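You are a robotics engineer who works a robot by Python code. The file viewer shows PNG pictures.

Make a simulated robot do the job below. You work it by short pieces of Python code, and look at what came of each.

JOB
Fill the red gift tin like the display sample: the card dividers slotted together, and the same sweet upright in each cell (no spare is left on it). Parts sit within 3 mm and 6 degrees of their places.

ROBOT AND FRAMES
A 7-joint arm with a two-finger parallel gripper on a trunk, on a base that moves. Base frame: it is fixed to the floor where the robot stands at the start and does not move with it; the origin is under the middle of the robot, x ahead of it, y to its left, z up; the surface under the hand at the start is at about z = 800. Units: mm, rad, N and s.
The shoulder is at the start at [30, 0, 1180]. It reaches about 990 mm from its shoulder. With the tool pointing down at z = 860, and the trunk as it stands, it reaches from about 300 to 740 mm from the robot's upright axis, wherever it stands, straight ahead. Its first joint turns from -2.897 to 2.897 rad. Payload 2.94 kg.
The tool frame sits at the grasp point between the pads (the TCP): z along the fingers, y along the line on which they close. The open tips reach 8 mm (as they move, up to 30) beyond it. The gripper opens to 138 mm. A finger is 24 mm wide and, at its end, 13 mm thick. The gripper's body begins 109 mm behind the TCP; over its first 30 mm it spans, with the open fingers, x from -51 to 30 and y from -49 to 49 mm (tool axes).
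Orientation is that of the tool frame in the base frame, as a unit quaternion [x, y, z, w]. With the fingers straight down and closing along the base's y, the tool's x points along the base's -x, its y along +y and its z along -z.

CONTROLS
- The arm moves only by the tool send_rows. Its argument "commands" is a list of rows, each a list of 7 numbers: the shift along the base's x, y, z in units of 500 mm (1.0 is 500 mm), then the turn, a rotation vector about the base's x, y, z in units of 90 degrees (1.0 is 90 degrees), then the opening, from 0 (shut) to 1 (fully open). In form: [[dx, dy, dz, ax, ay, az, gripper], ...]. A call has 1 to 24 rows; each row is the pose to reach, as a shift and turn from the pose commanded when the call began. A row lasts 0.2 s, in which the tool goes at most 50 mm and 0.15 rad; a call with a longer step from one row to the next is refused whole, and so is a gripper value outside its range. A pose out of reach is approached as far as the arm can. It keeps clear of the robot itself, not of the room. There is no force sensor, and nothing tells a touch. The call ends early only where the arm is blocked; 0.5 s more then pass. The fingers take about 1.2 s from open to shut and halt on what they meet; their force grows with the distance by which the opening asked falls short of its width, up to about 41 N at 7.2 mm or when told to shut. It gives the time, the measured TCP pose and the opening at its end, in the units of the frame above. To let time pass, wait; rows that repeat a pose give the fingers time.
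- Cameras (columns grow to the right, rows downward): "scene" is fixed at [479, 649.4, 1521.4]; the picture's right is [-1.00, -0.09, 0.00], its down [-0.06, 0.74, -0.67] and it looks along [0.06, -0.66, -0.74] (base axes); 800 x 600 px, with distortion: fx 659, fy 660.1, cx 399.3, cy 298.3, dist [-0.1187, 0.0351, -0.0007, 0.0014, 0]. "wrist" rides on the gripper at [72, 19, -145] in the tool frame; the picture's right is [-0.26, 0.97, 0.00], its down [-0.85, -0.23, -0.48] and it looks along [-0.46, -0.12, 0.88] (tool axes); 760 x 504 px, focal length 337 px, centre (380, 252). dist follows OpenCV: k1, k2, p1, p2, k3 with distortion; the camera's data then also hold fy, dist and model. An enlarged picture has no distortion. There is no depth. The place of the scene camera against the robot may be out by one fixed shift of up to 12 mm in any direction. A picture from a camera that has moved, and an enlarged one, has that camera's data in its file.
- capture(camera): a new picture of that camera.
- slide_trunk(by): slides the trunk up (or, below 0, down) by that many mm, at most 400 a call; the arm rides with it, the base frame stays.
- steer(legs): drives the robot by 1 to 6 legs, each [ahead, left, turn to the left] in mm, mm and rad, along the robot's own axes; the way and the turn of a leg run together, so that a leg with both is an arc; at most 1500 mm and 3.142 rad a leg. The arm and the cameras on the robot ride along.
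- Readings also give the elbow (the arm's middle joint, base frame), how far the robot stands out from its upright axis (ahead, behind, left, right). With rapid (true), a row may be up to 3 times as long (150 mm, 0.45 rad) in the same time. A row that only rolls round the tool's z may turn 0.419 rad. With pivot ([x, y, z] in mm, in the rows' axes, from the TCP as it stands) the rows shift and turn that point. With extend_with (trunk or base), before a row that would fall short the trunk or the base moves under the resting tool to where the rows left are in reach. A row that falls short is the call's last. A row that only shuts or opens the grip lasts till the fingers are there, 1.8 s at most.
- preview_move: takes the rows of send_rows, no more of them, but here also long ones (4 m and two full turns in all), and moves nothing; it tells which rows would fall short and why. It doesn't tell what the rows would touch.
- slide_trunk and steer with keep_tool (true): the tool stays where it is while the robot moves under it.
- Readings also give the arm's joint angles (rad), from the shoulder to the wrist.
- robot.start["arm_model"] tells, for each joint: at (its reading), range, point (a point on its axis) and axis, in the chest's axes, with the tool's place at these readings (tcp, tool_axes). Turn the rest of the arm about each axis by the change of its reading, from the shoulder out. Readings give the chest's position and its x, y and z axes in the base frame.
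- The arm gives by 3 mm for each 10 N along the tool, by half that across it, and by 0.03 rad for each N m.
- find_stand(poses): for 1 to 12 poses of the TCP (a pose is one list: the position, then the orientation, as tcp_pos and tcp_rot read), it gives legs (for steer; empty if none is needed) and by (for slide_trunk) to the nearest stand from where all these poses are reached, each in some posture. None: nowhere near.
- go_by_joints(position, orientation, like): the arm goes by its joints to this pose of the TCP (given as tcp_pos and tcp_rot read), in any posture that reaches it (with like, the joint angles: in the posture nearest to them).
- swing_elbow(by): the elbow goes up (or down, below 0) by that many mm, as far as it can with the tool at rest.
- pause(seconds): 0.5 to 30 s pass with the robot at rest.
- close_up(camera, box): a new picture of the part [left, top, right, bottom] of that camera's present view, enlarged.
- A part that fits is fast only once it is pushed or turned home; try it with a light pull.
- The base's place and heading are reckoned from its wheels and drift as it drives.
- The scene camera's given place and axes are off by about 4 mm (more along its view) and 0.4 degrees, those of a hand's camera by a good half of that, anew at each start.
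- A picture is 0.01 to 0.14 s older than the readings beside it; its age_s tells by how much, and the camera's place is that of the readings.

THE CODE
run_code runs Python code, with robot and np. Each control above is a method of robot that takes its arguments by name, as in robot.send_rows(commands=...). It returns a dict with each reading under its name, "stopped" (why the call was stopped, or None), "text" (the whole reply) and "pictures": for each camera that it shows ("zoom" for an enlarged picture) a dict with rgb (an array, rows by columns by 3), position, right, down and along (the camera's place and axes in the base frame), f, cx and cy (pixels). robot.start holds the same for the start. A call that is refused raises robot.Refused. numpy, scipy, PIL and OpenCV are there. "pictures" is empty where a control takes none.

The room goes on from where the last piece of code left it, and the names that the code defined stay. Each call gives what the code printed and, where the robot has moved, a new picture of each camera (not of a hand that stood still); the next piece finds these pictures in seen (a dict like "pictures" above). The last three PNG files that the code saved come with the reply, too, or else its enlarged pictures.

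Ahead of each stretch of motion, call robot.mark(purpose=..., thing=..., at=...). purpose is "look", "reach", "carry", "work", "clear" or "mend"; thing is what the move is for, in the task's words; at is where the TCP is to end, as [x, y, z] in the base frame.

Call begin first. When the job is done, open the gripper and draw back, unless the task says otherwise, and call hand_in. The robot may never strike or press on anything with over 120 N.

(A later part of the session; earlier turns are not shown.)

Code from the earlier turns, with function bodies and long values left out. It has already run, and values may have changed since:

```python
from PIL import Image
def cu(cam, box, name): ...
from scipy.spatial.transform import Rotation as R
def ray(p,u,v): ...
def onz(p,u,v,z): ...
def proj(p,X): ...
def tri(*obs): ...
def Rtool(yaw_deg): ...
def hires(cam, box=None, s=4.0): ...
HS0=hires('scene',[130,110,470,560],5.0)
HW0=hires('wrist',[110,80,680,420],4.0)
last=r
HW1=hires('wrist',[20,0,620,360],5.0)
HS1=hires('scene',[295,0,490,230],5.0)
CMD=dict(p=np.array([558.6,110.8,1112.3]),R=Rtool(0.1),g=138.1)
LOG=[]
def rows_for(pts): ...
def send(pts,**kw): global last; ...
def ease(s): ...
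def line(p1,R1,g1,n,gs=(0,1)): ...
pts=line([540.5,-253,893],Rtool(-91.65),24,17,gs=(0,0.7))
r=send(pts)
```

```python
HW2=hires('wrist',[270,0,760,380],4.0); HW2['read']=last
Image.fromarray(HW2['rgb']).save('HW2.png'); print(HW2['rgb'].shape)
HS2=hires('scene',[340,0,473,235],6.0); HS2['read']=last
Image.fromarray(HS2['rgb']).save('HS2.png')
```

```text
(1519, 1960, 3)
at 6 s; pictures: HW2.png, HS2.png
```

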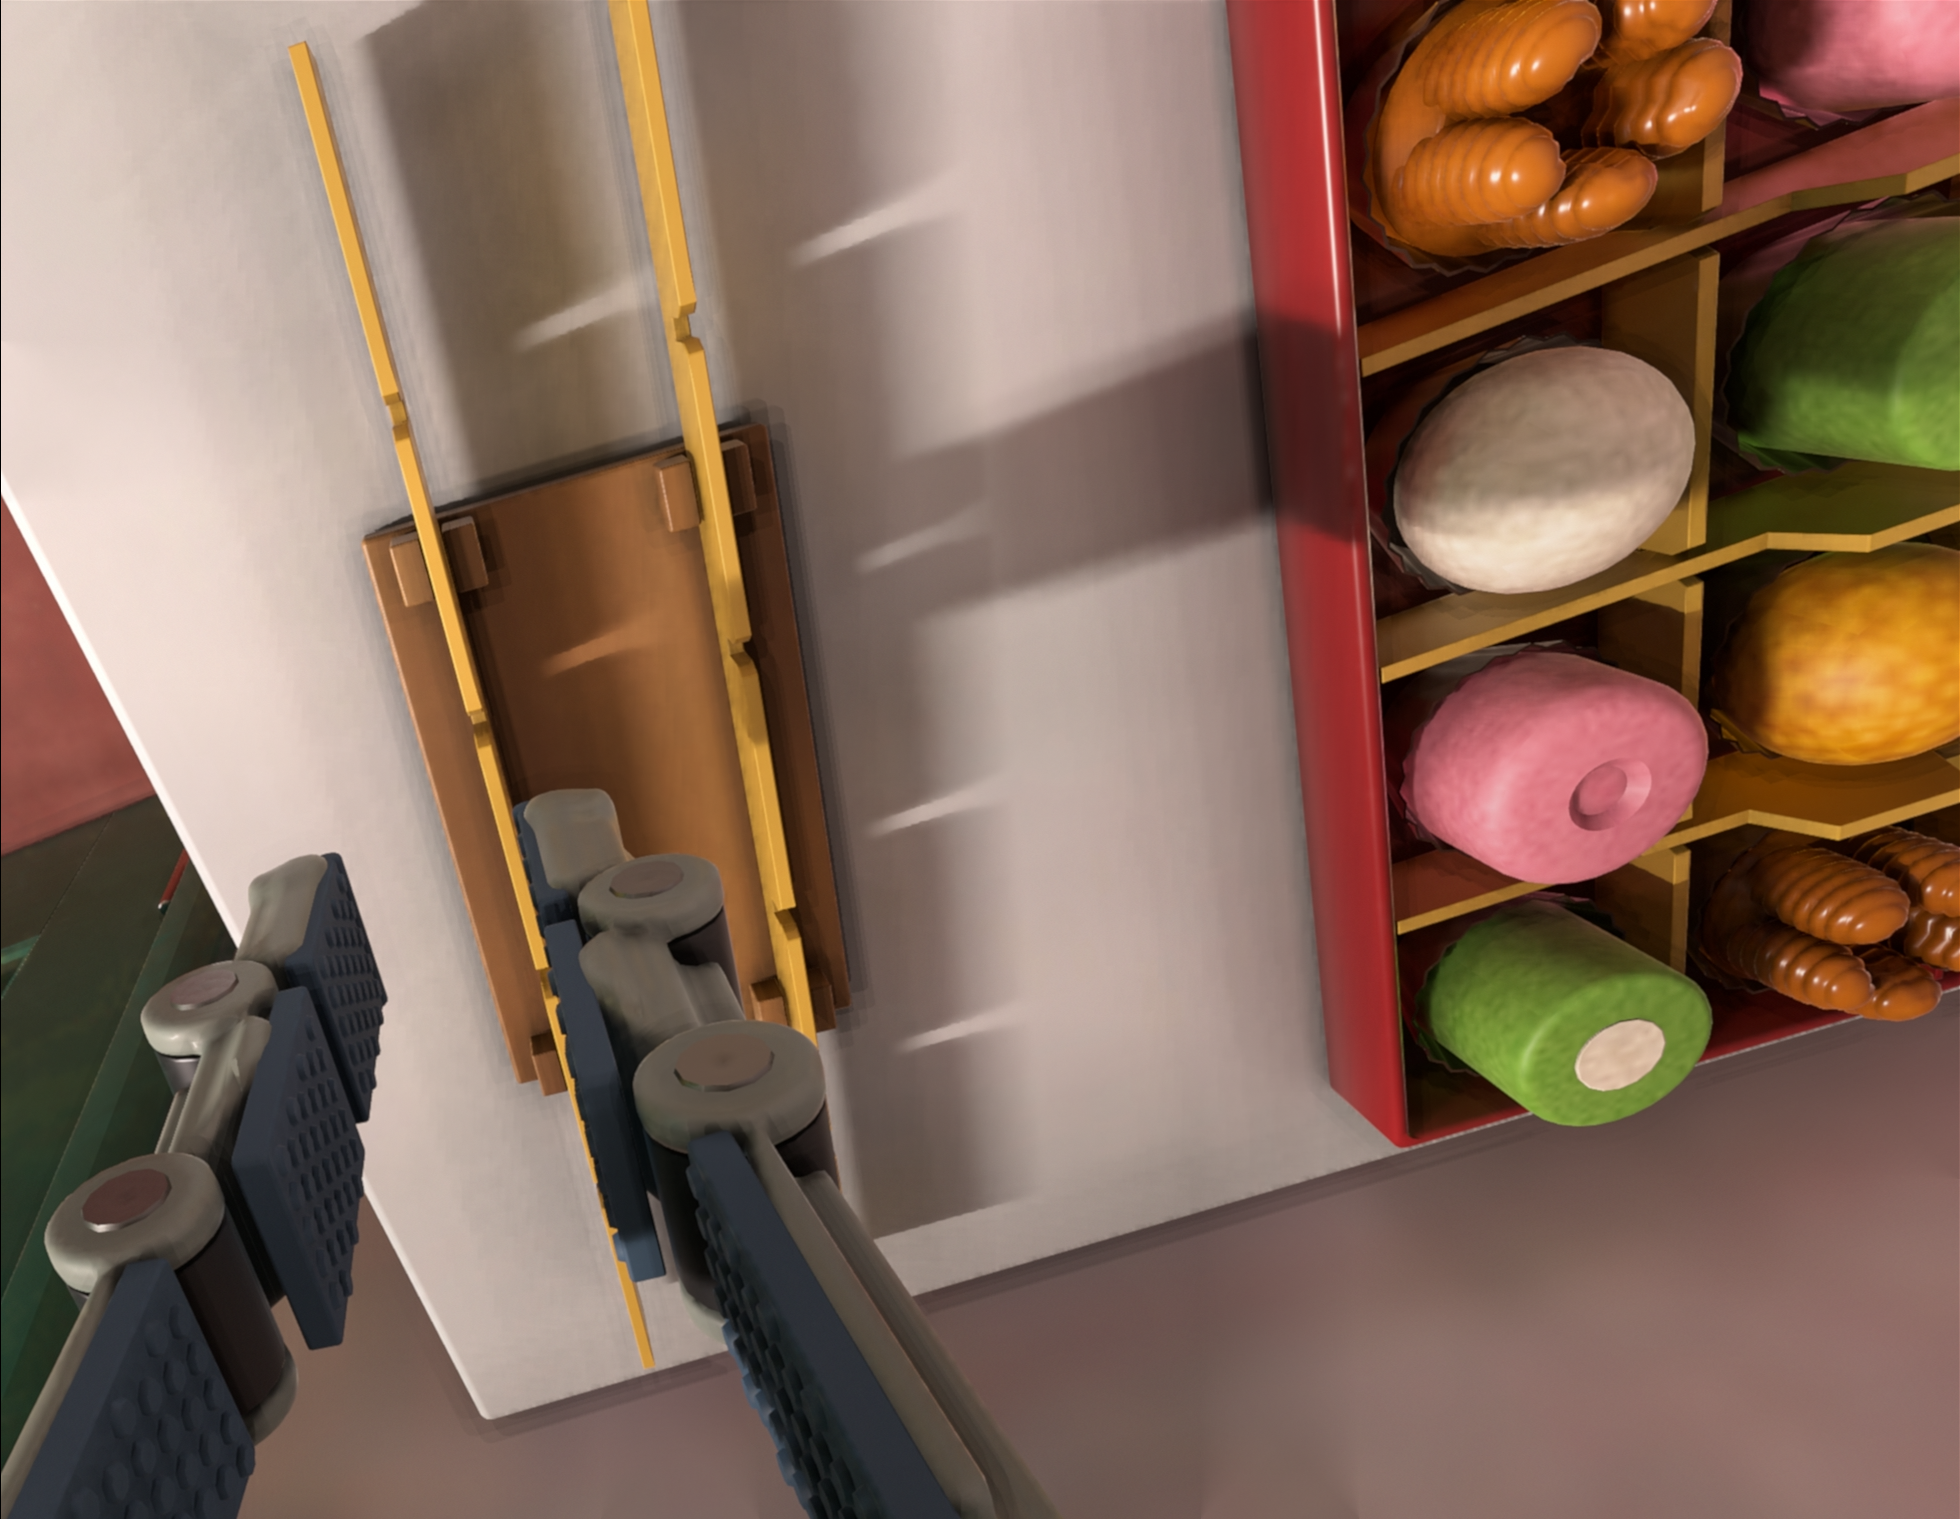

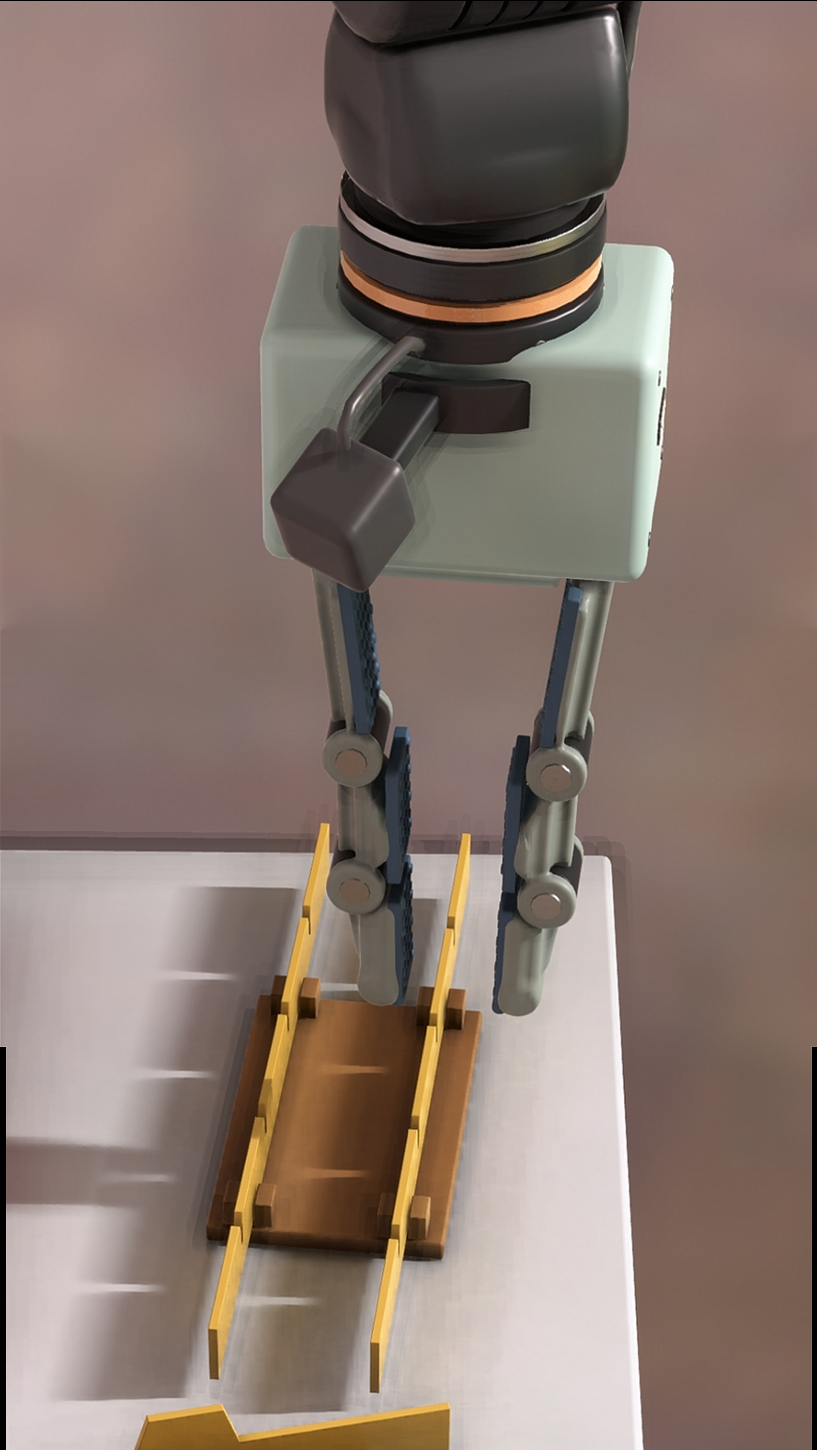

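View /workdir/runs/start0/HS0.png

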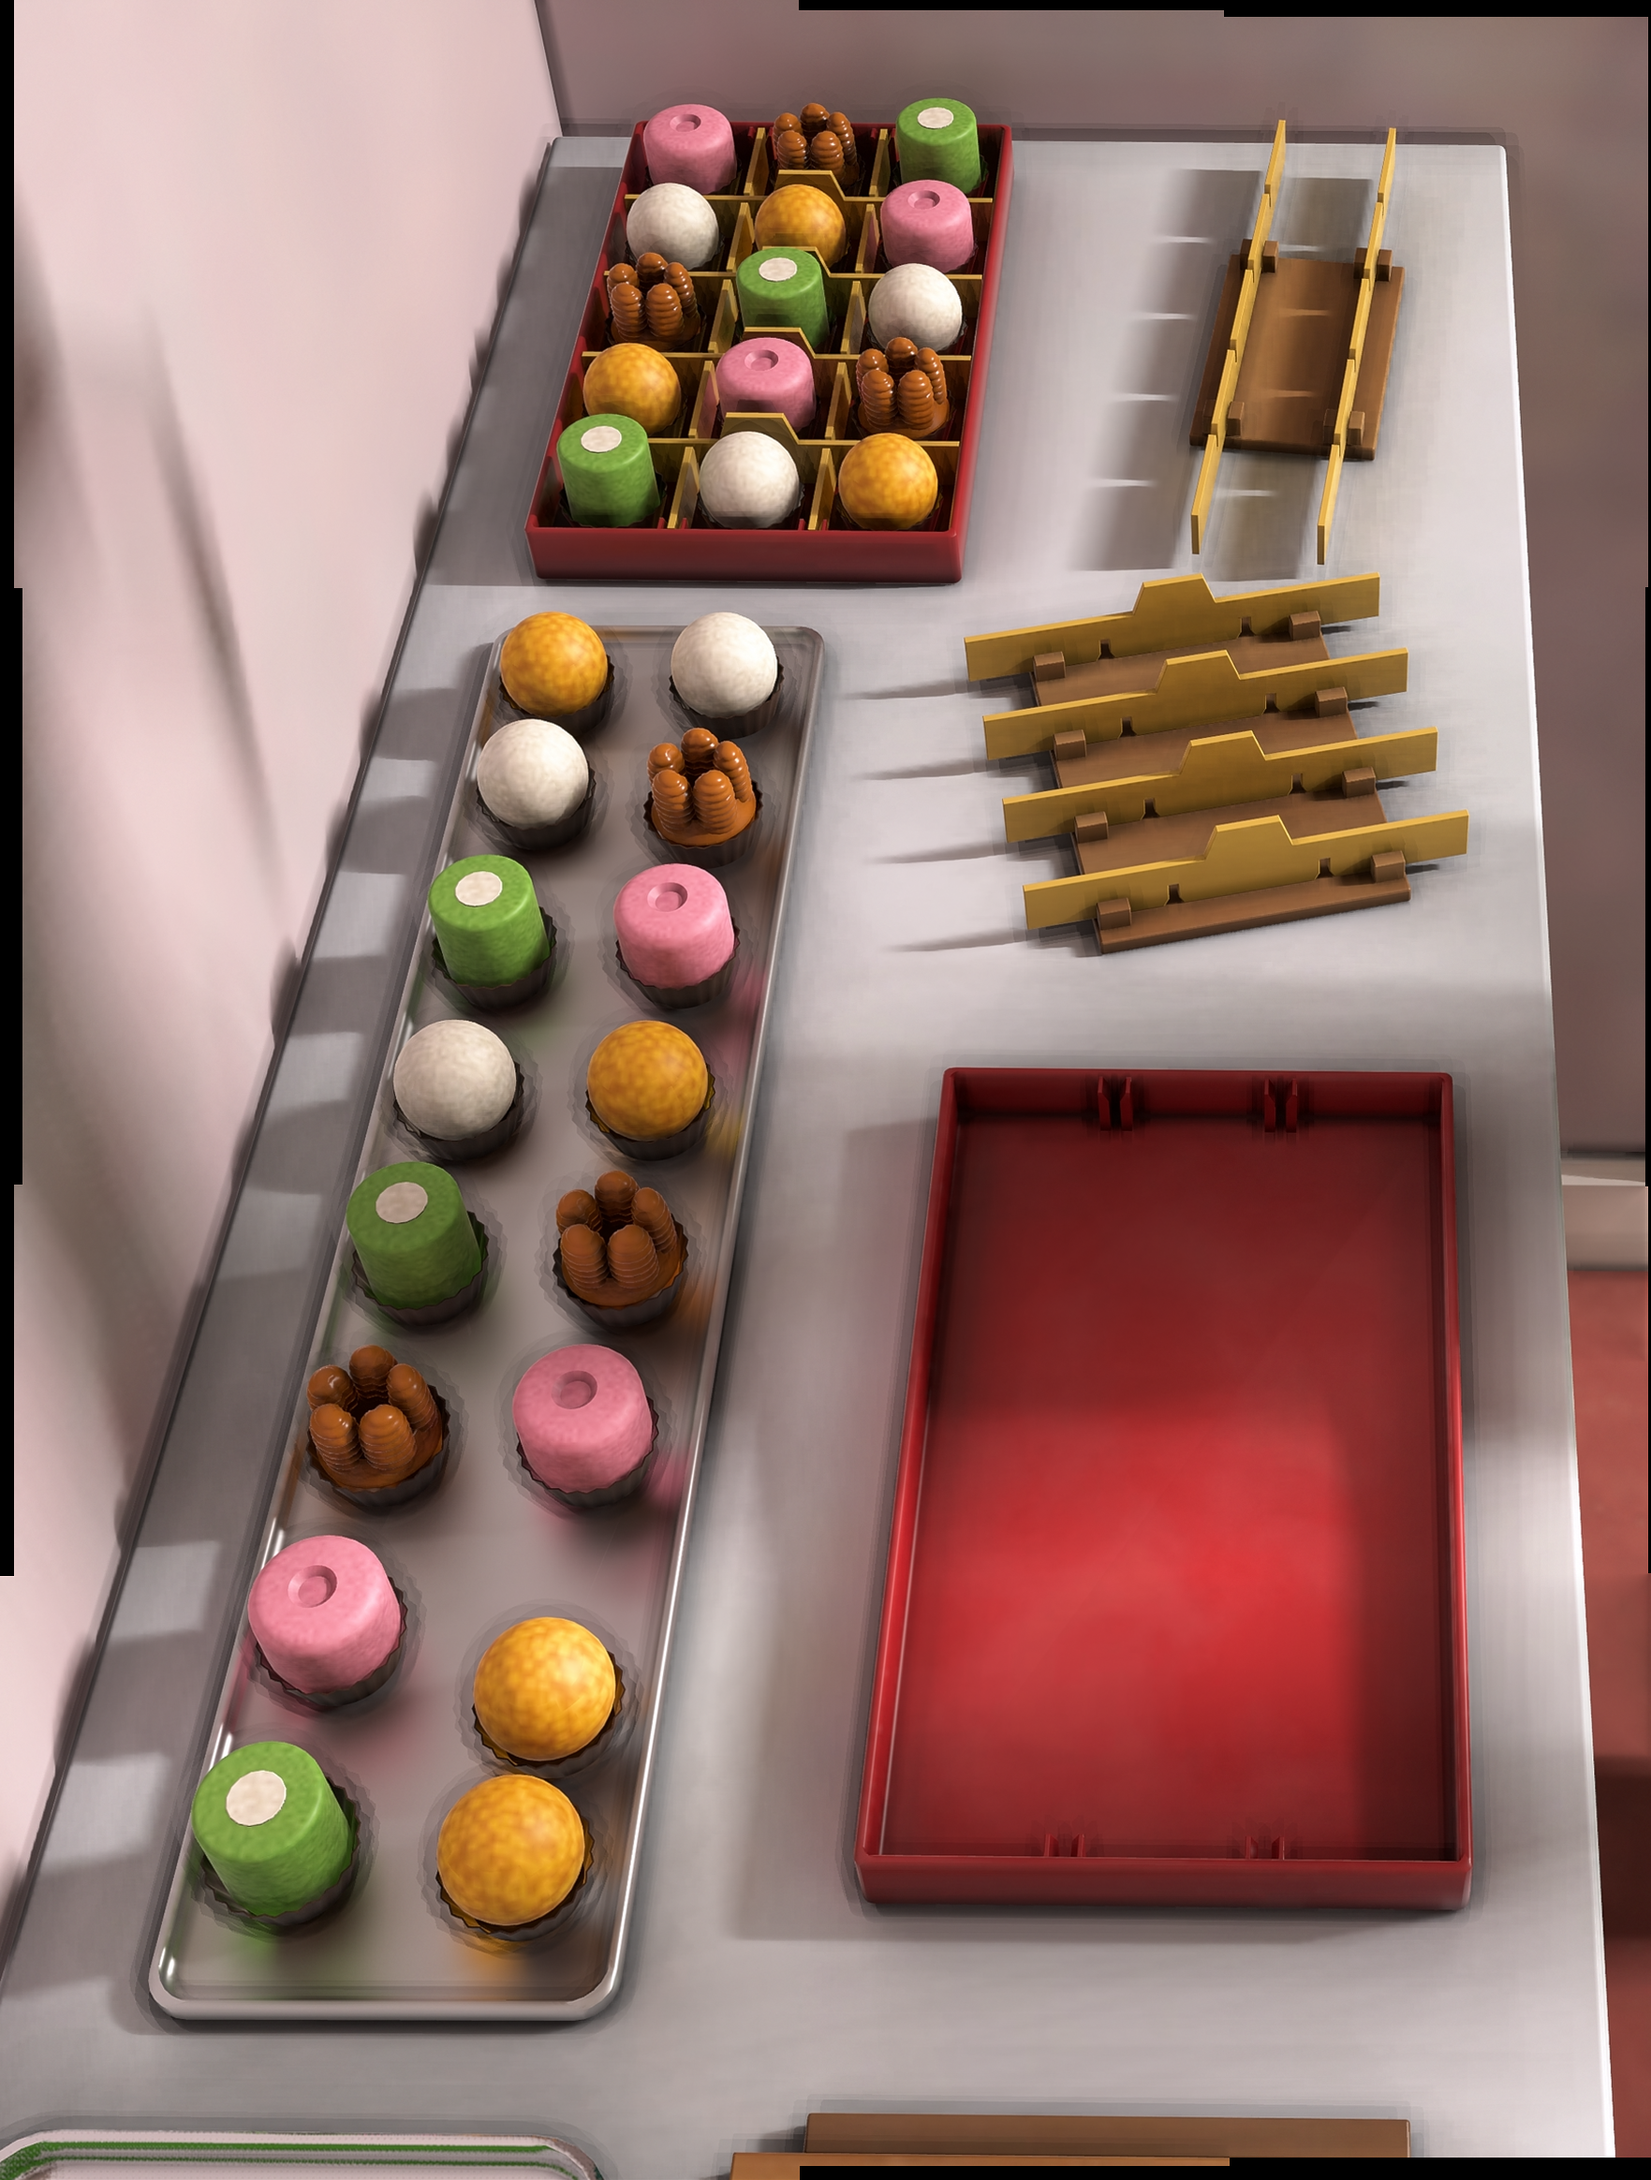

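View /workdir/runs/start0/HW0.png

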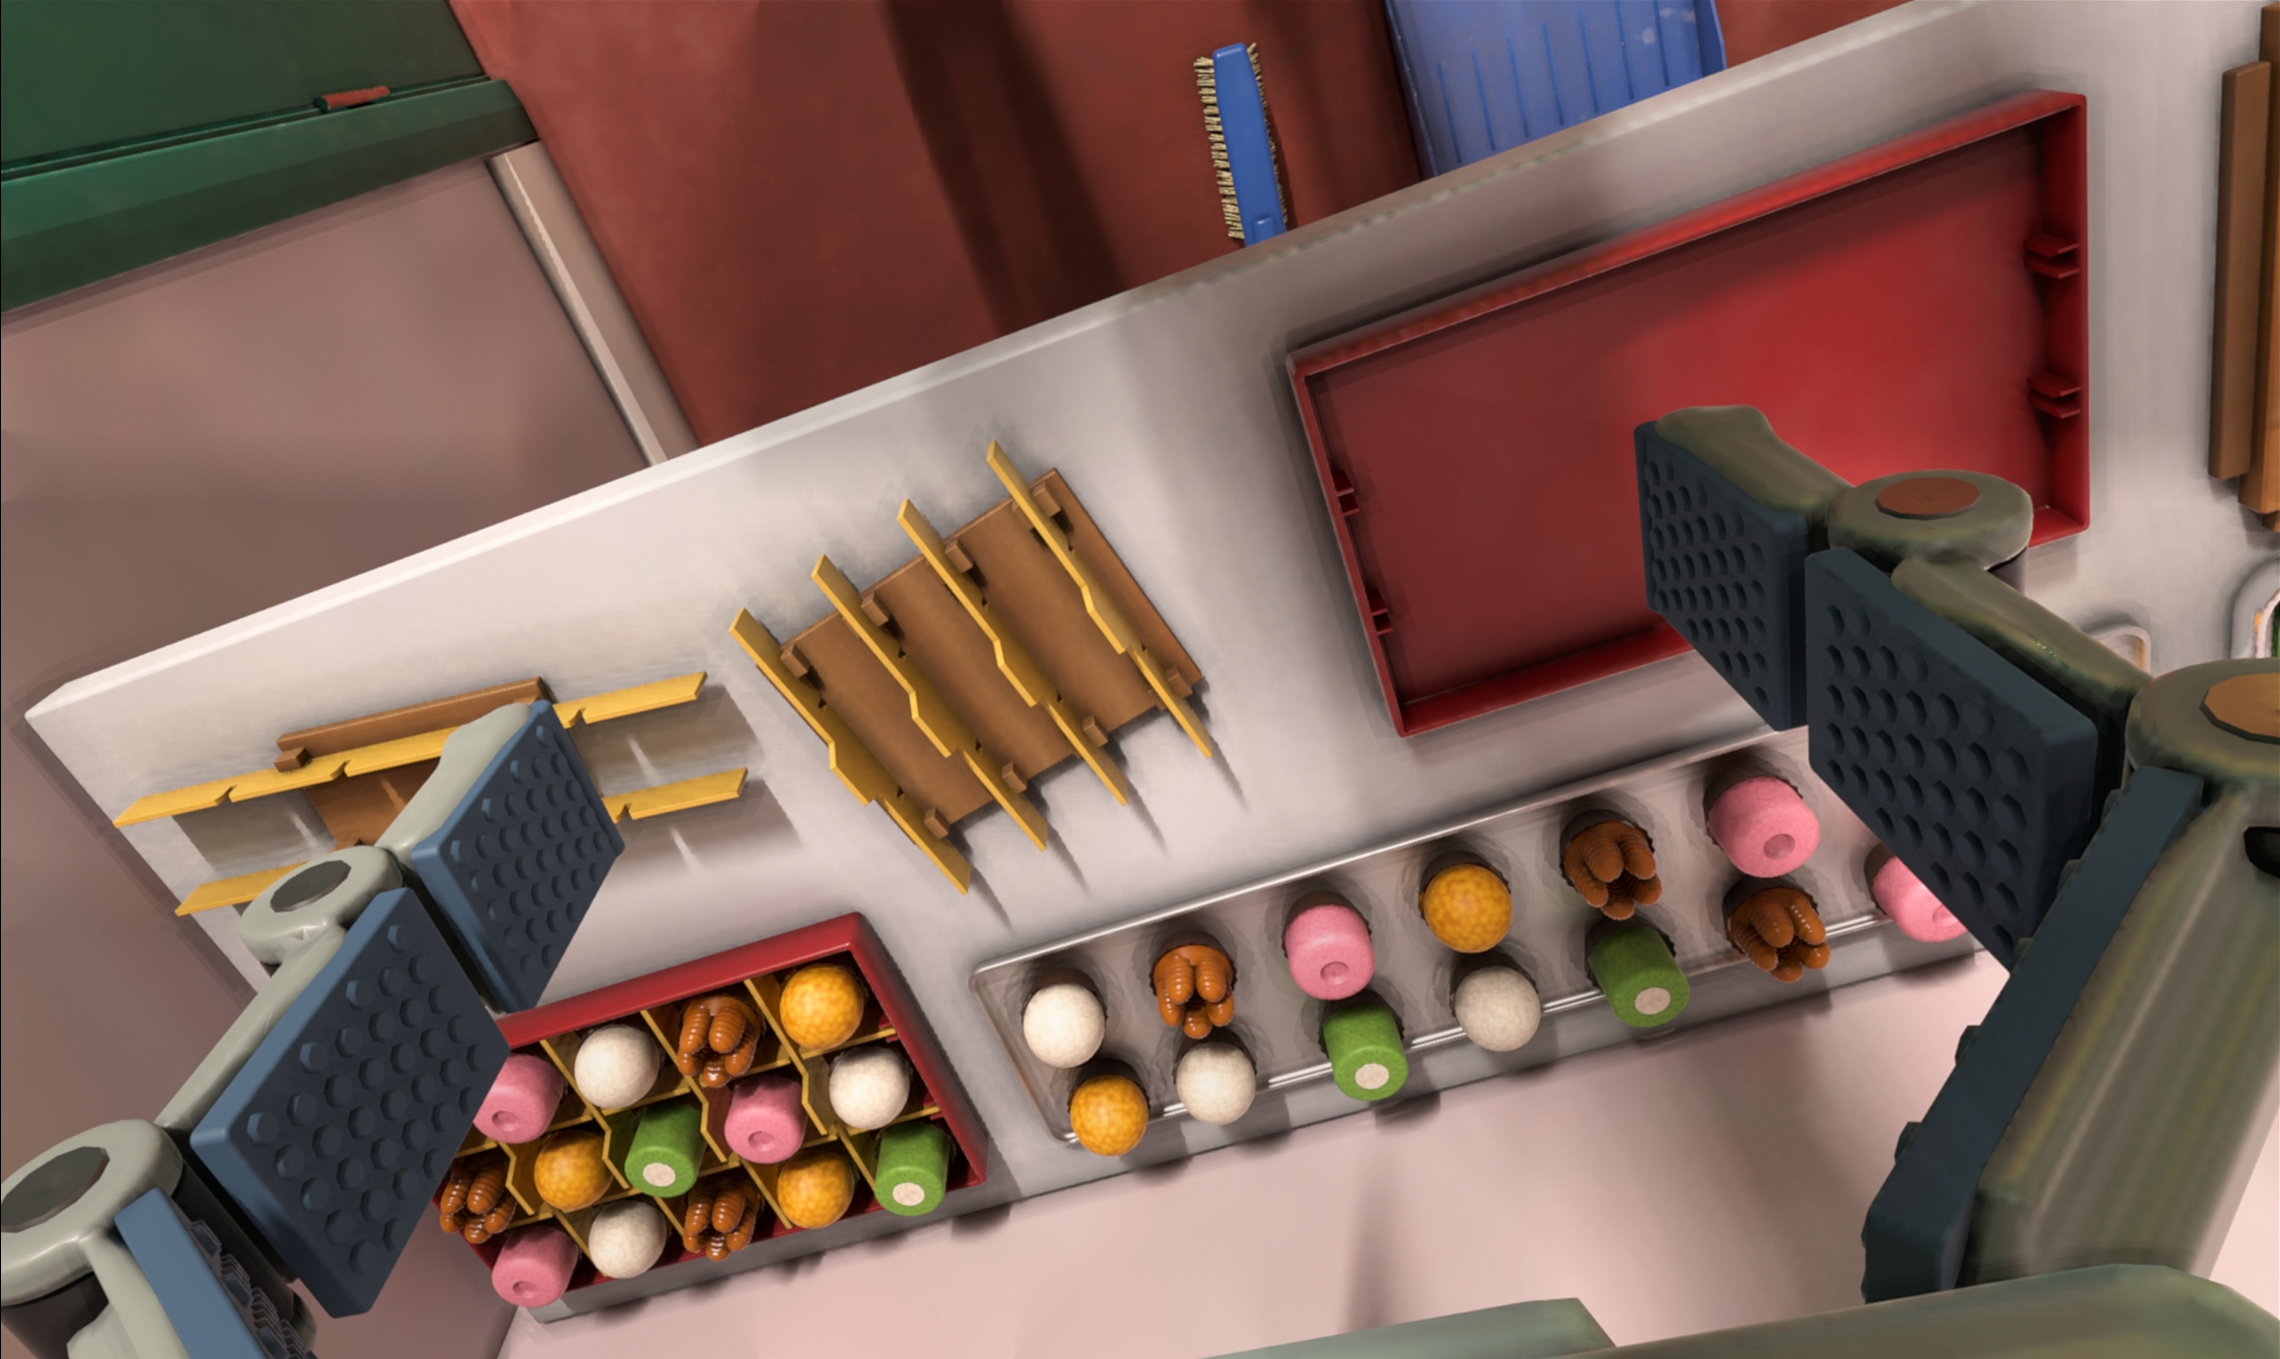

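```python
np.set_printoptions(precision=4, suppress=True)
HW0['read']={k:v for k,v in robot.start.items() if k not in('pictures','text')}
for H in (HW0,HW1,HW2):
    rd=H['read']; Rt=R.from_quat(rd['tcp_rot']).as_matrix()
    C=np.stack([H['right'],H['down'],H['along']],1)
    print(H['position'],rd['tcp_pos'],Rt.T@(H['position']-rd['tcp_pos'])); print(C.T); print((Rt.T@C).T)
    if 'pictures' in rd and rd['pictures']: print('with move',rd['pictures']['wrist']['position'],rd['pictures']['wrist']['right'])
print(seen['wrist']['position'],seen['wrist']['right'],seen['wrist']['age_s'])
for i in range(3):
    p=robot.capture(camera='wrist'); print(p['pictures']['wrist']['position'],p['pictures']['wrist']['right'],p['text'])
```

```text
[ 360.6   50.2 1257.5] [431.7, 31.1, 1112.2] [  71.1381   18.9578 -145.3   ]
[[ 0.2614  0.9653 -0.    ]
 [ 0.8488 -0.2298  0.4761]
 [ 0.4596 -0.1245 -0.8794]]
[[-0.2595  0.9658  0.    ]
 [-0.8493 -0.2281 -0.4761]
 [-0.4598 -0.1236  0.8794]]
[ 487.   129.7 1258.4] [559.3, 110.6, 1112.4] [  72.3   19.1 -146. ]
[[ 0.2588  0.9659  0.0015]
 [ 0.8492 -0.2283  0.4763]
 [ 0.4604 -0.1219 -0.8793]]
[[-0.2588  0.9659 -0.0015]
 [-0.8492 -0.2283 -0.4763]
 [-0.4604 -0.1219  0.8793]]
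[ 561.8 -181.7 1038.9] [540.3, -252.2, 892.6] [  71.438    19.6932 -146.0992]
[[ 0.9575 -0.2886 -0.0009]
 [-0.2537 -0.8431  0.474 ]
 [-0.1376 -0.4536 -0.8805]]
[[-0.2641  0.9645  0.0001]
 [-0.8479 -0.2322 -0.4764]
 [-0.4594 -0.126   0.8792]]
[ 561.8 -181.7 1038.9] [ 0.9575 -0.2886 -0.0009] 0.041
[ 561.8 -181.7 1038.9] [ 0.9575 -0.2886 -0.0009] taken
[ 561.8 -181.7 1038.9] [ 0.9575 -0.2886 -0.0009] taken
[ 561.8 -181.7 1038.9] [ 0.9575 -0.2886 -0.0009] taken
at 6 s; pictures: none, as the robot has not moved
```

```python
src=r'''
import numpy as np, cv2
from scipy.spatial.transform import Rotation as R
from scipy.optimize import least_squares
from scipy.ndimage import map_coordinates, gaussian_filter1d
PAR={}; PRI={}; VIEWS={}; PTS=[]; EDG={}; OBJ={}; EXTRA=[]
def par(n,v,s=None,mu=None):
    PAR[n]=np.array(v,float).reshape(-1)
    if s is not None: PRI[n]=(PAR[n].copy() if mu is None else np.array(mu,float).reshape(-1),np.broadcast_to(np.array(s,float),PAR[n].shape).copy())
def rod(v): return cv2.Rodrigues(np.array(v,float))[0]
a=np.radians(15); st=0.4763; ct=np.sqrt(1-st*st)
MR=np.array([[-np.sin(a),np.cos(a),0],[-ct*np.cos(a),-ct*np.sin(a),-st],[-st*np.cos(a),-st*np.sin(a),ct]]).T
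MP=np.array([71.9,19.27,-145.5])
par('he',np.zeros(6),[2,2,2,4,4,4]); par('sc',np.zeros(6),[8,8,8,7,7,7])
def orth(M):
    u,s,vt=np.linalg.svd(M); return u@vt
def addview(n,H,sp=0.4,sr=1.6):
    C=orth(np.stack([H['right'],H['down'],H['along']],1))
    V=dict(H=H,cam=H['cam'])
    if H['cam']=='wrist':
        Rt=C@MR.T; pt=H['position']-Rt@MP
        rd=H['read']; R2=R.from_quat(rd['tcp_rot']).as_matrix()
        V['Rt']=orth(Rt+R2); V['pt']=(H['position']-V['Rt']@MP+np.array(rd['tcp_pos']))/2
        par('T'+n,np.zeros(6),[sp]*3+[sr]*3)
    else: V['C']=C; V['p']=np.array(H['position'])
    VIEWS[n]=V
def toolpose(n,P=PAR):
    V=VIEWS[n]; d=P['T'+n]; return rod(d[3:]/1000)@V['Rt'],V['pt']+d[:3]
def campose(n,P=PAR):
    V=VIEWS[n]
    if V['cam']=='wrist':
        Rt,pt=toolpose(n,P); h=P['he']
        return Rt@rod(h[3:]/1000)@MR, pt+Rt@(MP+h[:3])
    d=P['sc']; return rod(d[3:]/1000)@V['C'],V['p']+d[:3]
def pj(n,X,P=PAR,cp=None):
    C,p=cp if cp is not None else campose(n,P); H=VIEWS[n]['H']
    Y=(np.atleast_2d(X)-p)@C
    return np.stack([H['cx']+H['f']*Y[:,0]/Y[:,2],H['cy']+H['f']*Y[:,1]/Y[:,2]],-1)
def vray(n,u,v):
    C,p=campose(n); H=VIEWS[n]['H']; d=C@np.array([(u-H['cx'])/H['f'],(v-H['cy'])/H['f'],1]); return p,d/np.linalg.norm(d)
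def vz(n,u,v,z):
    o,d=vray(n,u,v); return o+d*(z-o[2])/d[2]
def vtri(*obs):
    A=np.zeros((3,3));b=np.zeros(3);rs=[]
    for n,u,v in obs:
        o,d=vray(n,u,v);M=np.eye(3)-np.outer(d,d);A+=M;b+=M@o;rs.append((o,d))
    X=np.linalg.solve(A,b)
    return X,[float(np.round(np.linalg.norm(np.cross(X-o,d)),2)) for o,d in rs]
def pose6(q):
    # x,y,z, yaw, lean (about own length), pitch; degrees
    return rod([0,0,np.radians(q[3])])@rod([0,np.radians(q[5]),0])@rod([np.radians(q[4]),0,0]),q[:3]
def resid(P,views=None,split=False):
    out={}; cps={}; vs={}
    def cp(n):
        if n not in cps: cps[n]=campose(n,P)
        return cps[n]
    def vv(o):
        if o not in vs: vs[o]=OBJ[o]['verts'](P)
        return vs[o]
    for i,(n,o,k,u,v,s) in enumerate(PTS):
        if views is not None and n not in views: continue
        out[('p',i,n,o,str(k))]=(pj(n,vv(o)[k].mean(0) if isinstance(k,list) else vv(o)[k],P,cp(n))[0]-[u,v])/s
    for (n,o),(I,J,U,W) in EDG.items():
        if views is not None and n not in views: continue
        q=pj(n,vv(o),P,cp(n)); A=q[I];B=q[J];D=B-A;D/=np.linalg.norm(D,axis=1)[:,None]
        out[('e',n,o)]=((U-A)[:,0]*D[:,1]-(U-A)[:,1]*D[:,0])*W
    for i,(ns,fn) in enumerate(EXTRA):
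        if views is not None and ns is not None and ns not in views: continue
        out[('x',i)]=np.ravel(fn(P))
    if split: return out
    return np.concatenate(list(out.values())) if out else np.zeros(0)
def solve(free=None,views=None,iters=12,c=1.5,verbose=True):
    free=[k for k in (free or PAR.keys())]
    idx={};m=0
    for k in free: idx[k]=slice(m,m+len(PAR[k]));m+=len(PAR[k])
    x=np.concatenate([PAR[k] for k in free])
    mu=np.concatenate([PRI[k][0] if k in PRI else PAR[k] for k in free]); w=np.concatenate([1/PRI[k][1] if k in PRI else np.full(len(PAR[k]),1e-3) for k in free])
    def f(x):
        P=dict(PAR)
        for k in free: P[k]=x[idx[k]]
        return resid(P,views)
    for it in range(iters):
        r=f(x); J=np.zeros((len(r),m))
        for j in range(m):
            y=x.copy();y[j]+=1e-3;J[:,j]=(f(y)-r)/1e-3
        for inner in range(4):
            rr=r if inner==0 else r+J@dx
            ww=1/(1+(rr/c)**2) if it>0 or c<2 else np.ones_like(r)
            Hh=J.T@(J*ww[:,None])+np.diag(w*w); g=J.T@(ww*r)+w*w*(x-mu)
            dx=-np.linalg.solve(Hh,g)
        x=x+dx
        if np.abs(dx).max()<3e-3: break
    sd=np.sqrt(np.diag(np.linalg.inv(Hh))); SD={}
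    for k in free: PAR[k]=x[idx[k]].copy(); SD[k]=sd[idx[k]]
    if verbose: print('iters',it+1,'n',len(r),'med',np.median(np.abs(f(x))))
    return SD
def show(SD,keys=None):
    for k in keys or SD: print(k,np.round(PAR[k],2),'+-',np.round(SD[k],2))
def prism(poly,t):
    poly=np.array(poly,float);n=len(poly)
    return np.concatenate([np.c_[poly[:,0],np.full(n,-t/2),poly[:,1]],np.c_[poly[:,0],np.full(n,t/2),poly[:,1]]])
def prism_edges(V):
    # polygon counter-clockwise in (u,w); gives (i,j,normal a,normal b)
    n=len(V)//2;E=[];ns=[]
    for i in range(n):
        d=V[(i+1)%n]-V[i];d=d/np.linalg.norm(d);ns.append(np.array([d[2],0,-d[0]]))
    for i in range(n):
        j=(i+1)%n
        E.append((i,j,ns[i],np.array([0,-1.,0])));E.append((n+i,n+j,ns[i],np.array([0,1.,0])));E.append((i,n+i,ns[i],ns[i-1]))
    return E
def long_local(P):
    L,H,t,p,ws,c,d=P['long'][:7]; cz=P['long'][7]
    poly=[(-L/2,-H),(L/2,-H),(L/2,0)]
    for k in (1.5,0.5,-0.5,-1.5):
        u=k*p; poly+=[(u+ws/2+c,0),(u+ws/2,-cz),(u+ws/2,-d),(u-ws/2,-d),(u-ws/2,-cz),(u-ws/2-c,0)]
    poly+=[(-L/2,0)]
    return prism(poly,t)
def short_local(P):
    L,H,p,ws,c,d,cz,tb,tt,th=P['short']; t=P['long'][2]
    poly=[(-L/2,-H)]
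    for k in (-0.5,0.5):
        u=k*p; poly+=[(u-ws/2-c,-H),(u-ws/2,-H+cz),(u-ws/2,-H+d),(u+ws/2,-H+d),(u+ws/2,-H+cz),(u+ws/2+c,-H)]
    poly+=[(L/2,-H),(L/2,0),(tb/2,0),(tt/2,th),(-tt/2,th),(-tb/2,0),(-L/2,0)]
    return prism(poly,t)
def addobj(name,local,posefn=None):
    if posefn is None: posefn=lambda P,name=name: pose6(P[name])
    def verts(P):
        Rm,t=posefn(P); return local(P)@Rm.T+t
    OBJ[name]=dict(verts=verts,pose=posefn,local=local)
def addpoint(name,X):
    par(name,X); OBJ[name]=dict(verts=lambda P,name=name:P[name][None,:])
def vis_edges(n,o):
    O=OBJ[o];Rm,t=O['pose'](PAR);Vl=O['local'](PAR);C,p=campose(n);pl=Rm.T@(p-t);out=[]
    for i,j,na,nb in (O['edges'](Vl) if 'edges' in O else prism_edges(Vl)):
        d=pl-(Vl[i]+Vl[j])/2;fa,fb=d@na>0,d@nb>0
        if fa or fb: out.append((i,j,fa!=fb))
    return out
def measure(n,o,rng=3.0,step=6,thr=5,sig=1.0,only_sil=False,okfn=None,minlen=5,sel=None):
    H=VIEWS[n]['H'];img=H['rgb'];hh,ww=img.shape[:2]
    q=pj(n,OBJ[o]['verts'](PAR));E=vis_edges(n,o);I=[];J=[];U=[];W=[]
    ts=np.arange(-rng-3,rng+3.01,0.5)
    segs=np.array([[q[i],q[j]] for i,j,s in E])
    for e,(i,j,sil) in enumerate(E):
        if only_sil and not sil: continue
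        if sel is not None and not sel(i,j): continue
        A,B=q[i],q[j];L=np.linalg.norm(B-A)
        if L<minlen: continue
        D=(B-A)/L;N=np.array([-D[1],D[0]]);m=max(1,int((L-4)/step));got=[]
        oth=np.delete(segs,e,0);a=oth[:,0];ab=oth[:,1]-a;l2=(ab**2).sum(1)+1e-9
        for s in (np.arange(m)+0.5)/m*(L-4)+2:
            c=A+D*s
            if not(10<c[0]<ww-10 and 10<c[1]<hh-10): continue
            tt=np.clip(((c-a)*ab).sum(1)/l2,0,1);dist=np.linalg.norm(a+ab*tt[:,None]-c,axis=1).min()
            if dist<2.5: continue
            g=c[None,None]+ts[:,None,None]*N+np.array([-1.2,0,1.2])[None,:,None]*D
            prof=np.stack([map_coordinates(img[...,k],[g[...,1],g[...,0]],order=1,output=float).mean(1) for k in range(3)],1)
            gr=np.linalg.norm(gaussian_filter1d(prof,1.2,axis=0,order=1,mode='nearest'),axis=1)*2
            ok=np.abs(ts)<=rng;k=np.argmax(np.where(ok,gr,0))
            if gr[k]<thr or gr[k]<gr[k-1] or gr[k]<gr[k+1]: continue
            off=ts[k]+0.5*0.5*(gr[k-1]-gr[k+1])/(gr[k-1]-2*gr[k]+gr[k+1]-1e-9)
            if okfn is not None and not okfn(prof[max(0,k-5)],prof[min(len(ts)-1,k+5)],sil,c): continue
            got.append(c+N*off)
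        for u in got: I.append(i);J.append(j);U.append(u);W.append(min(1,np.sqrt(6/len(got)))/sig)
    if I: EDG[(n,o)]=(np.array(I),np.array(J),np.array(U),np.array(W))
    elif (n,o) in EDG: del EDG[(n,o)]
    return len(I)
def isyel(c):
    r,g,b=c; return r>70 and g>0.6*r and g<0.95*r and b<0.66*g
def yel_ok(a,b,sil,c): return (isyel(a)!=isyel(b)) if sil else (isyel(a) and isyel(b))
def draw(n,objs,box,k=2,pts=True,gain=1.0,lines=True):
    img=VIEWS[n]['H']['rgb'];l,t,r,b=[int(a) for a in box];l=max(l,0);t=max(t,0)
    im=img[t:b,l:r].astype(float)
    if gain!=1: im=255*(np.clip(im/255,0,1))**(1/gain)
    im=cv2.resize(im.astype(np.uint8),None,fx=k,fy=k,interpolation=cv2.INTER_CUBIC)
    T=lambda q:tuple(int(round(a*16)) for a in ((np.array(q)-[l,t]+0.5)*k-0.5))
    for o in objs:
        q=pj(n,OBJ[o]['verts'](PAR))
        if 'local' not in OBJ[o]:
            for a in q: cv2.circle(im,T(a),40,(0,255,255),1,cv2.LINE_AA,4)
            continue
        if lines:
            for i,j,s in vis_edges(n,o): cv2.line(im,T(q[i]),T(q[j]),(0,255,255),1,cv2.LINE_AA,4)
        if pts and (n,o) in EDG:
            for u in EDG[(n,o)][2]: cv2.circle(im,T(u),20,(0,0,255),-1,cv2.LINE_AA,4)
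    return im
'''
open('ba.py','w').write(src); exec(src)
np.set_printoptions(precision=2, suppress=True, linewidth=160)
addview('S0',HS0); addview('W0',HW0,sp=3,sr=5); addview('W1',HW1); addview('W2',HW2); addview('S2',HS2)
par('long',[232,22,2.5,47.5,3.5,1.5,13,2.5],[20,10,2,5,2,2,3,2]); par('short',[139,22,47.5,3.5,1.5,10,2.5,32,22,13],[20,10,5,2,2,5,2,9,9,9])
par('LA',[540.5,-253,830,88.3,0,0],[50,50,50,10,3,0.1]); par('LB',[583,-255,830,88.3,0,0],[50,50,50,10,3,0.1])
for i in range(4): par('D%d'%i,[590-11.6*i,-98+35*i,830,18,0,0],[50,50,50,10,3,0.1]); addobj('D%d'%i,short_local)
addobj('LA',long_local); addobj('LB',long_local)
kS=1763/1675; k1=2999/2473
def P_(n,o,k,u,v,s=1.5):
    sc={'S0':kS,'W1':k1}.get(n,1); PTS.append((n,o,k,(u+0.5)*sc-0.5,(v+0.5)*sc-0.5,s))
nl=28; ns_=20
# long: 2 = top at +u(+y) end, 27 = top at -u end, 1 = bottom +u ; mid-thickness
m=lambda i,n:[i,i+n]
P_('S0','LA',m(2,nl),1340,534);P_('S0','LA',m(27,nl),1413,130);P_('S0','LA',m(1,nl),1340,572)
P_('S0','LB',m(2,nl),1212,523);P_('S0','LB',m(27,nl),1301,122);P_('S0','LB',m(1,nl),1213,561)
P_('W0','LA',m(2,nl),701,696);P_('W0','LA',m(27,nl),116,825);P_('W0','LB',m(2,nl),741,795);P_('W0','LB',m(27,nl),177,913)
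P_('W1','LA',m(2,nl),710,771,3);P_('W1','LA',m(27,nl),69,936);P_('W1','LB',m(2,nl),775,894,3);P_('W1','LB',m(27,nl),157,1046)
P_('W2','LA',m(2,nl),298,45);P_('W2','LA',m(27,nl),648,1367)
P_('W2','LB',m(3,nl),688,305,3);P_('W2','LB',m(9,nl),742,638,3);P_('W2','LB',m(15,nl),787,907,3)
P_('W2','LA',m(3,nl),392,396,3);P_('W2','LA',m(9,nl),477,711,3)
# short: 14 top +u, 19 top -u, 16/17 tab top, 13 bottom +u, 0 bottom -u
for i,(a,b,c,d,e,f) in enumerate([((978,649),(1399,582),(1159,592),(1220,582),(983,691),(1398,625)),((997,728),(1428,659),(1183,671),(1246,661),(1002,771),(1427,701)),((1017,812),(1458,739),(1208,753),(1272,743),(1022,855),(1457,781)),((1038,901),(1490,824),(1233,839),(1298,829),(1043,943),(1488,865))]):
    o='D%d'%i
    P_('S0',o,m(14,ns_),*a);P_('S0',o,m(19,ns_),*b);P_('S0',o,m(16,ns_),*c);P_('S0',o,m(17,ns_),*d);P_('S0',o,13+ns_,*e);P_('S0',o,0+ns_,*f)
for i,(a,b) in enumerate([((1044,1023),(739,691)),((1126,969),(824,621)),((1211,911),(914,549)),((1302,853),(1008,472))]):
    P_('W1','D%d'%i,m(14,ns_),*a);P_('W1','D%d'%i,m(19,ns_),*b)
for i,(a,b) in enumerate([((963,892),(731,630)),((1041,849),(813,574)),((1122,804),(900,517)),((1207,757),(989,458))]):
    P_('W0','D%d'%i,m(14,ns_),*a);P_('W0','D%d'%i,m(19,ns_),*b)
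fp={'gA':[('S0',949,120),('W1',441,1334),('W2',1620,1055)],'gB':[('S0',789,274),('W0',656,1176)],'gC':[('S0',610,446),('W0',907,1194),('W1',1015,1383)],
'gD':[('S0',486,902),('W0',1372,1076),('W1',1519,1239)],'gE':[('S0',407,1220),('W0',1652,1001),('W1',1826,1146)],
'pA':[('S0',936,203),('W0',503,1118),('W1',553,1295),('W2',1610,795)],'pB':[('S0',677,910),('W0',1334,973),('W1',1465,1112)],'pC':[('S0',584,1410),('W0',1779,847),('W1',1953,956)],
'tc':[('S0',1526,149),('W0',27,714),('W2',487,1417)],
't1':[('S0',960,1086),('W0',1399,735),('W1',1520,827)],'t2':[('S0',1473,1091),('W0',1292,366),('W1',1351,366)],'t3':[('S0',1492,1889),('W0',2085,96),('W1',2237,3)],'t4':[('S0',869,1883),('W0',2088,527),('W1',2284,566)]}
for k,obs in fp.items():
    addpoint(k,[0,0,0])
    for n,u,v in obs: P_(n,k,0,u,v,3 if k[0]=='t' else 1.5)
    PAR[k]=vtri(*[(p[0],p[3],p[4]) for p in PTS if p[1]==k])[0]
SD=solve(c=3); show(SD)
for k,v in resid(PAR,split=True).items():
    if np.abs(v).max()>1.5: print(k,v)
```

```text
iters 4 n 200 med 0.22300835791888102
he [ 2.2  -0.3   0.02 -3.06  2.16  3.8 ] +- [1.12 1.34 1.94 1.91 2.27 3.17]
sc [ 0.86 10.03  1.94 -2.38 -1.25  6.6 ] +- [2.81 3.96 2.78 2.08 2.37 3.26]
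TW0 [ 1.07  0.71  1.09  1.66 -0.03  2.12] +- [1.06 0.89 0.87 1.97 2.76 1.65]
TW1 [-0.07 -0.07 -0.06  0.44  0.11  0.14] +- [0.39 0.39 0.39 1.44 1.5  1.29]
TW2 [ 0.05  0.03  0.04  0.04  0.09 -0.93] +- [0.4  0.4  0.4  1.58 1.54 1.36]
long [240.58  17.26   1.73  48.75   3.36   1.22  13.     2.5 ] +- [1.49 0.61 1.51 0.42 1.8  0.97 3.   2.  ]
short [142.18  18.52  47.5    3.5    1.5   10.     2.5   32.    20.43  12.42] +- [0.66 0.79 5.   2.   2.   5.   2.   9.   0.34 0.42]
LA [ 548.81 -266.93  820.56   88.4    -0.36    0.03] +- [1.18 1.41 2.43 0.2  1.61 0.09]
LB [ 592.95 -267.77  821.1    88.4    -0.16   -0.02] +- [1.36 1.53 2.48 0.21 1.66 0.09]
D0 [ 598.08 -102.72  819.38   18.41   -0.17    0.01] +- [1.21 1.08 2.62 0.28 1.74 0.1 ]
D1 [585.68 -66.51 819.27  18.36  -0.84  -0.01] +- [1.16 0.99 2.64 0.27 1.67 0.1 ]
D2 [573.41 -30.25 819.22  18.38  -0.75   0.  ] +- [1.12 0.92 2.67 0.26 1.62 0.1 ]
D3 [561.21   6.23 819.42  18.47  -0.5   -0.  ] +- [1.1  0.87 2.69 0.25 1.58 0.1 ]
gA [ 720.   -347.42  840.95] +- [1.99 2.07 2.55]
gB [ 761.92 -250.01  838.53] +- [2.1  2.09 2.72]
gC [ 801.97 -147.29  839.39] +- [2.17 1.76 2.71]
gD [786.89  62.09 839.59] +- [2.1  1.48 2.77]
gE [776.53 178.   839.54] +- [2.16 1.61 2.84]
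pA [ 717.   -299.97  836.57] +- [1.9  1.78 2.49]
pB [731.23  56.75 835.68] +- [1.85 1.33 2.76]
pC [715.02 230.83 836.11] +- [1.99 1.61 2.87]
tc [ 501.84 -416.45  794.37] +- [1.48 3.03 3.24]
t1 [640.08 101.06 817.39] +- [1.64 1.27 3.09]
t2 [492.65  88.85 816.21] +- [1.09 1.01 3.11]
t3 [472.85 333.09 820.99] +- [1.57 1.7  3.1 ]
t4 [619.3  345.   820.79] +- [1.94 1.87 3.11]
('p', 6, 'W0', 'LA', '[2, 30]') [-1.96 -0.74]
('p', 76, 'W0', 'pA', '0') [2.64 2.48]
('p', 92, 'W0', 't2', '0') [0.32 1.62]
at 6 s; pictures: none, as the robot has not moved
```

```python
def crop(H,box,k=3,gain=1.0,grid=50):
    img=H['rgb'];l,t,r,b=[int(a) for a in box];l=max(l,0);t=max(t,0)
    im=255*(img[t:b,l:r].astype(float)/255)**(1/gain)
    im=cv2.resize(im.astype(np.uint8),None,fx=k,fy=k,interpolation=cv2.INTER_CUBIC)
    if grid:
        for u in range((l//grid+1)*grid,r,grid):
            x=int((u-l+0.5)*k); cv2.line(im,(x,0),(x,8),(255,255,0),1); cv2.putText(im,str(u),(x+2,18),0,0.4,(255,255,0),1)
        for v in range((t//grid+1)*grid,b,grid):
            y=int((v-t+0.5)*k); cv2.line(im,(0,y),(8,y),(255,255,0),1); cv2.putText(im,str(v),(10,y+4),0,0.4,(255,255,0),1)
    return im
def save(im,name): Image.fromarray(im).save(name)
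def hcat(ims):
    h=max(i.shape[0] for i in ims); return np.concatenate([np.pad(i,((0,h-i.shape[0]),(0,6),(0,0))) for i in ims],1)
def vcat(ims):
    w=max(i.shape[1] for i in ims); return np.concatenate([np.pad(i,((0,6),(0,w-i.shape[1]),(0,0))) for i in ims],0)
for it in range(3):
    for n in ('S0','W0','W1','W2','S2'):
        for o in ('LA','LB','D0','D1','D2','D3'):
            if n=='S2' and o[0]=='D': continue
            measure(n,o,rng=[4,3,2][it],okfn=yel_ok,sig=0.6,only_sil=(it==0))
    SD=solve(c=1.5,iters=4)
show(SD,['he','sc','TW0','TW1','TW2','long','short','LA','LB','D0','D1','D2','D3','tc','t1','t2','t3','t4'])
save(draw('W2',['LA','LB'],[250,0,900,1400],1.2),'a.png')
save(draw('S0',['D0','D1','D2','D3'],[1010,590,1590,1030],2.5),'b.png')
save(hcat([crop(HS2,[300,700,620,1040],3,1.3),crop(HW2,[100,770,760,1150],1.5,1.5)]),'c.png')
```

```text
iters 4 n 2327 med 0.19365607329919027
iters 4 n 4071 med 0.21579227362124698
iters 4 n 4108 med 0.20703611011443945
he [ 3.66 -0.57  0.33 -3.31 -1.22  4.49] +- [0.8  0.9  1.93 1.38 1.4  3.12]
sc [3.47 5.83 6.29 1.64 4.05 7.41] +- [2.36 2.48 2.24 1.08 1.   3.15]
TW0 [ 1.54  1.17  0.05  1.74 -1.68  3.05] +- [0.65 0.61 0.51 1.44 1.59 1.14]
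TW1 [-0.1  -0.1   0.02  1.11  0.48  0.77] +- [0.39 0.39 0.38 1.33 1.29 1.09]
TW2 [ 0.06  0.07 -0.03 -0.84  0.73 -1.73] +- [0.4  0.4  0.39 1.32 1.4  1.09]
long [238.1   17.88   2.41  48.36   2.94   1.68   9.75   3.32] +- [0.76 0.11 0.01 0.16 0.09 0.05 0.38 0.14]
short [141.45  18.07  48.51   3.22   2.36   9.05   3.02  28.15  19.82  11.99] +- [0.41 0.09 0.16 0.09 0.79 0.15 1.83 0.13 0.11 0.07]
LA [ 548.55 -265.27  823.25   88.41    0.22    0.03] +- [0.96 0.97 2.15 0.18 0.11 0.06]
LB [ 592.43 -266.55  823.13   88.4    -0.01    0.07] +- [1.05 1.06 2.15 0.18 0.12 0.06]
D0 [ 597.   -100.48  823.33   18.71   -0.18   -0.03] +- [0.85 0.83 2.17 0.19 0.19 0.07]
D1 [584.85 -64.53 823.3   18.69  -0.21   0.01] +- [0.82 0.78 2.18 0.19 0.18 0.07]
D2 [572.67 -28.59 823.29  18.7   -0.13  -0.  ] +- [0.8  0.75 2.19 0.19 0.16 0.07]
D3 [560.45   7.32 823.24  18.74  -0.17  -0.06] +- [0.8  0.73 2.2  0.18 0.15 0.07]
tc [ 501.85 -413.14  797.34] +- [1.39 2.6  3.04]
t1 [639.03 101.12 820.34] +- [1.31 1.19 2.63]
t2 [492.18  88.93 820.15] +- [0.97 0.95 2.69]
t3 [472.52 331.47 823.61] +- [1.45 1.27 2.48]
t4 [618.5  343.77 823.33] +- [1.67 1.47 2.49]
at 6 s; pictures: a.png, b.png, c.png
```

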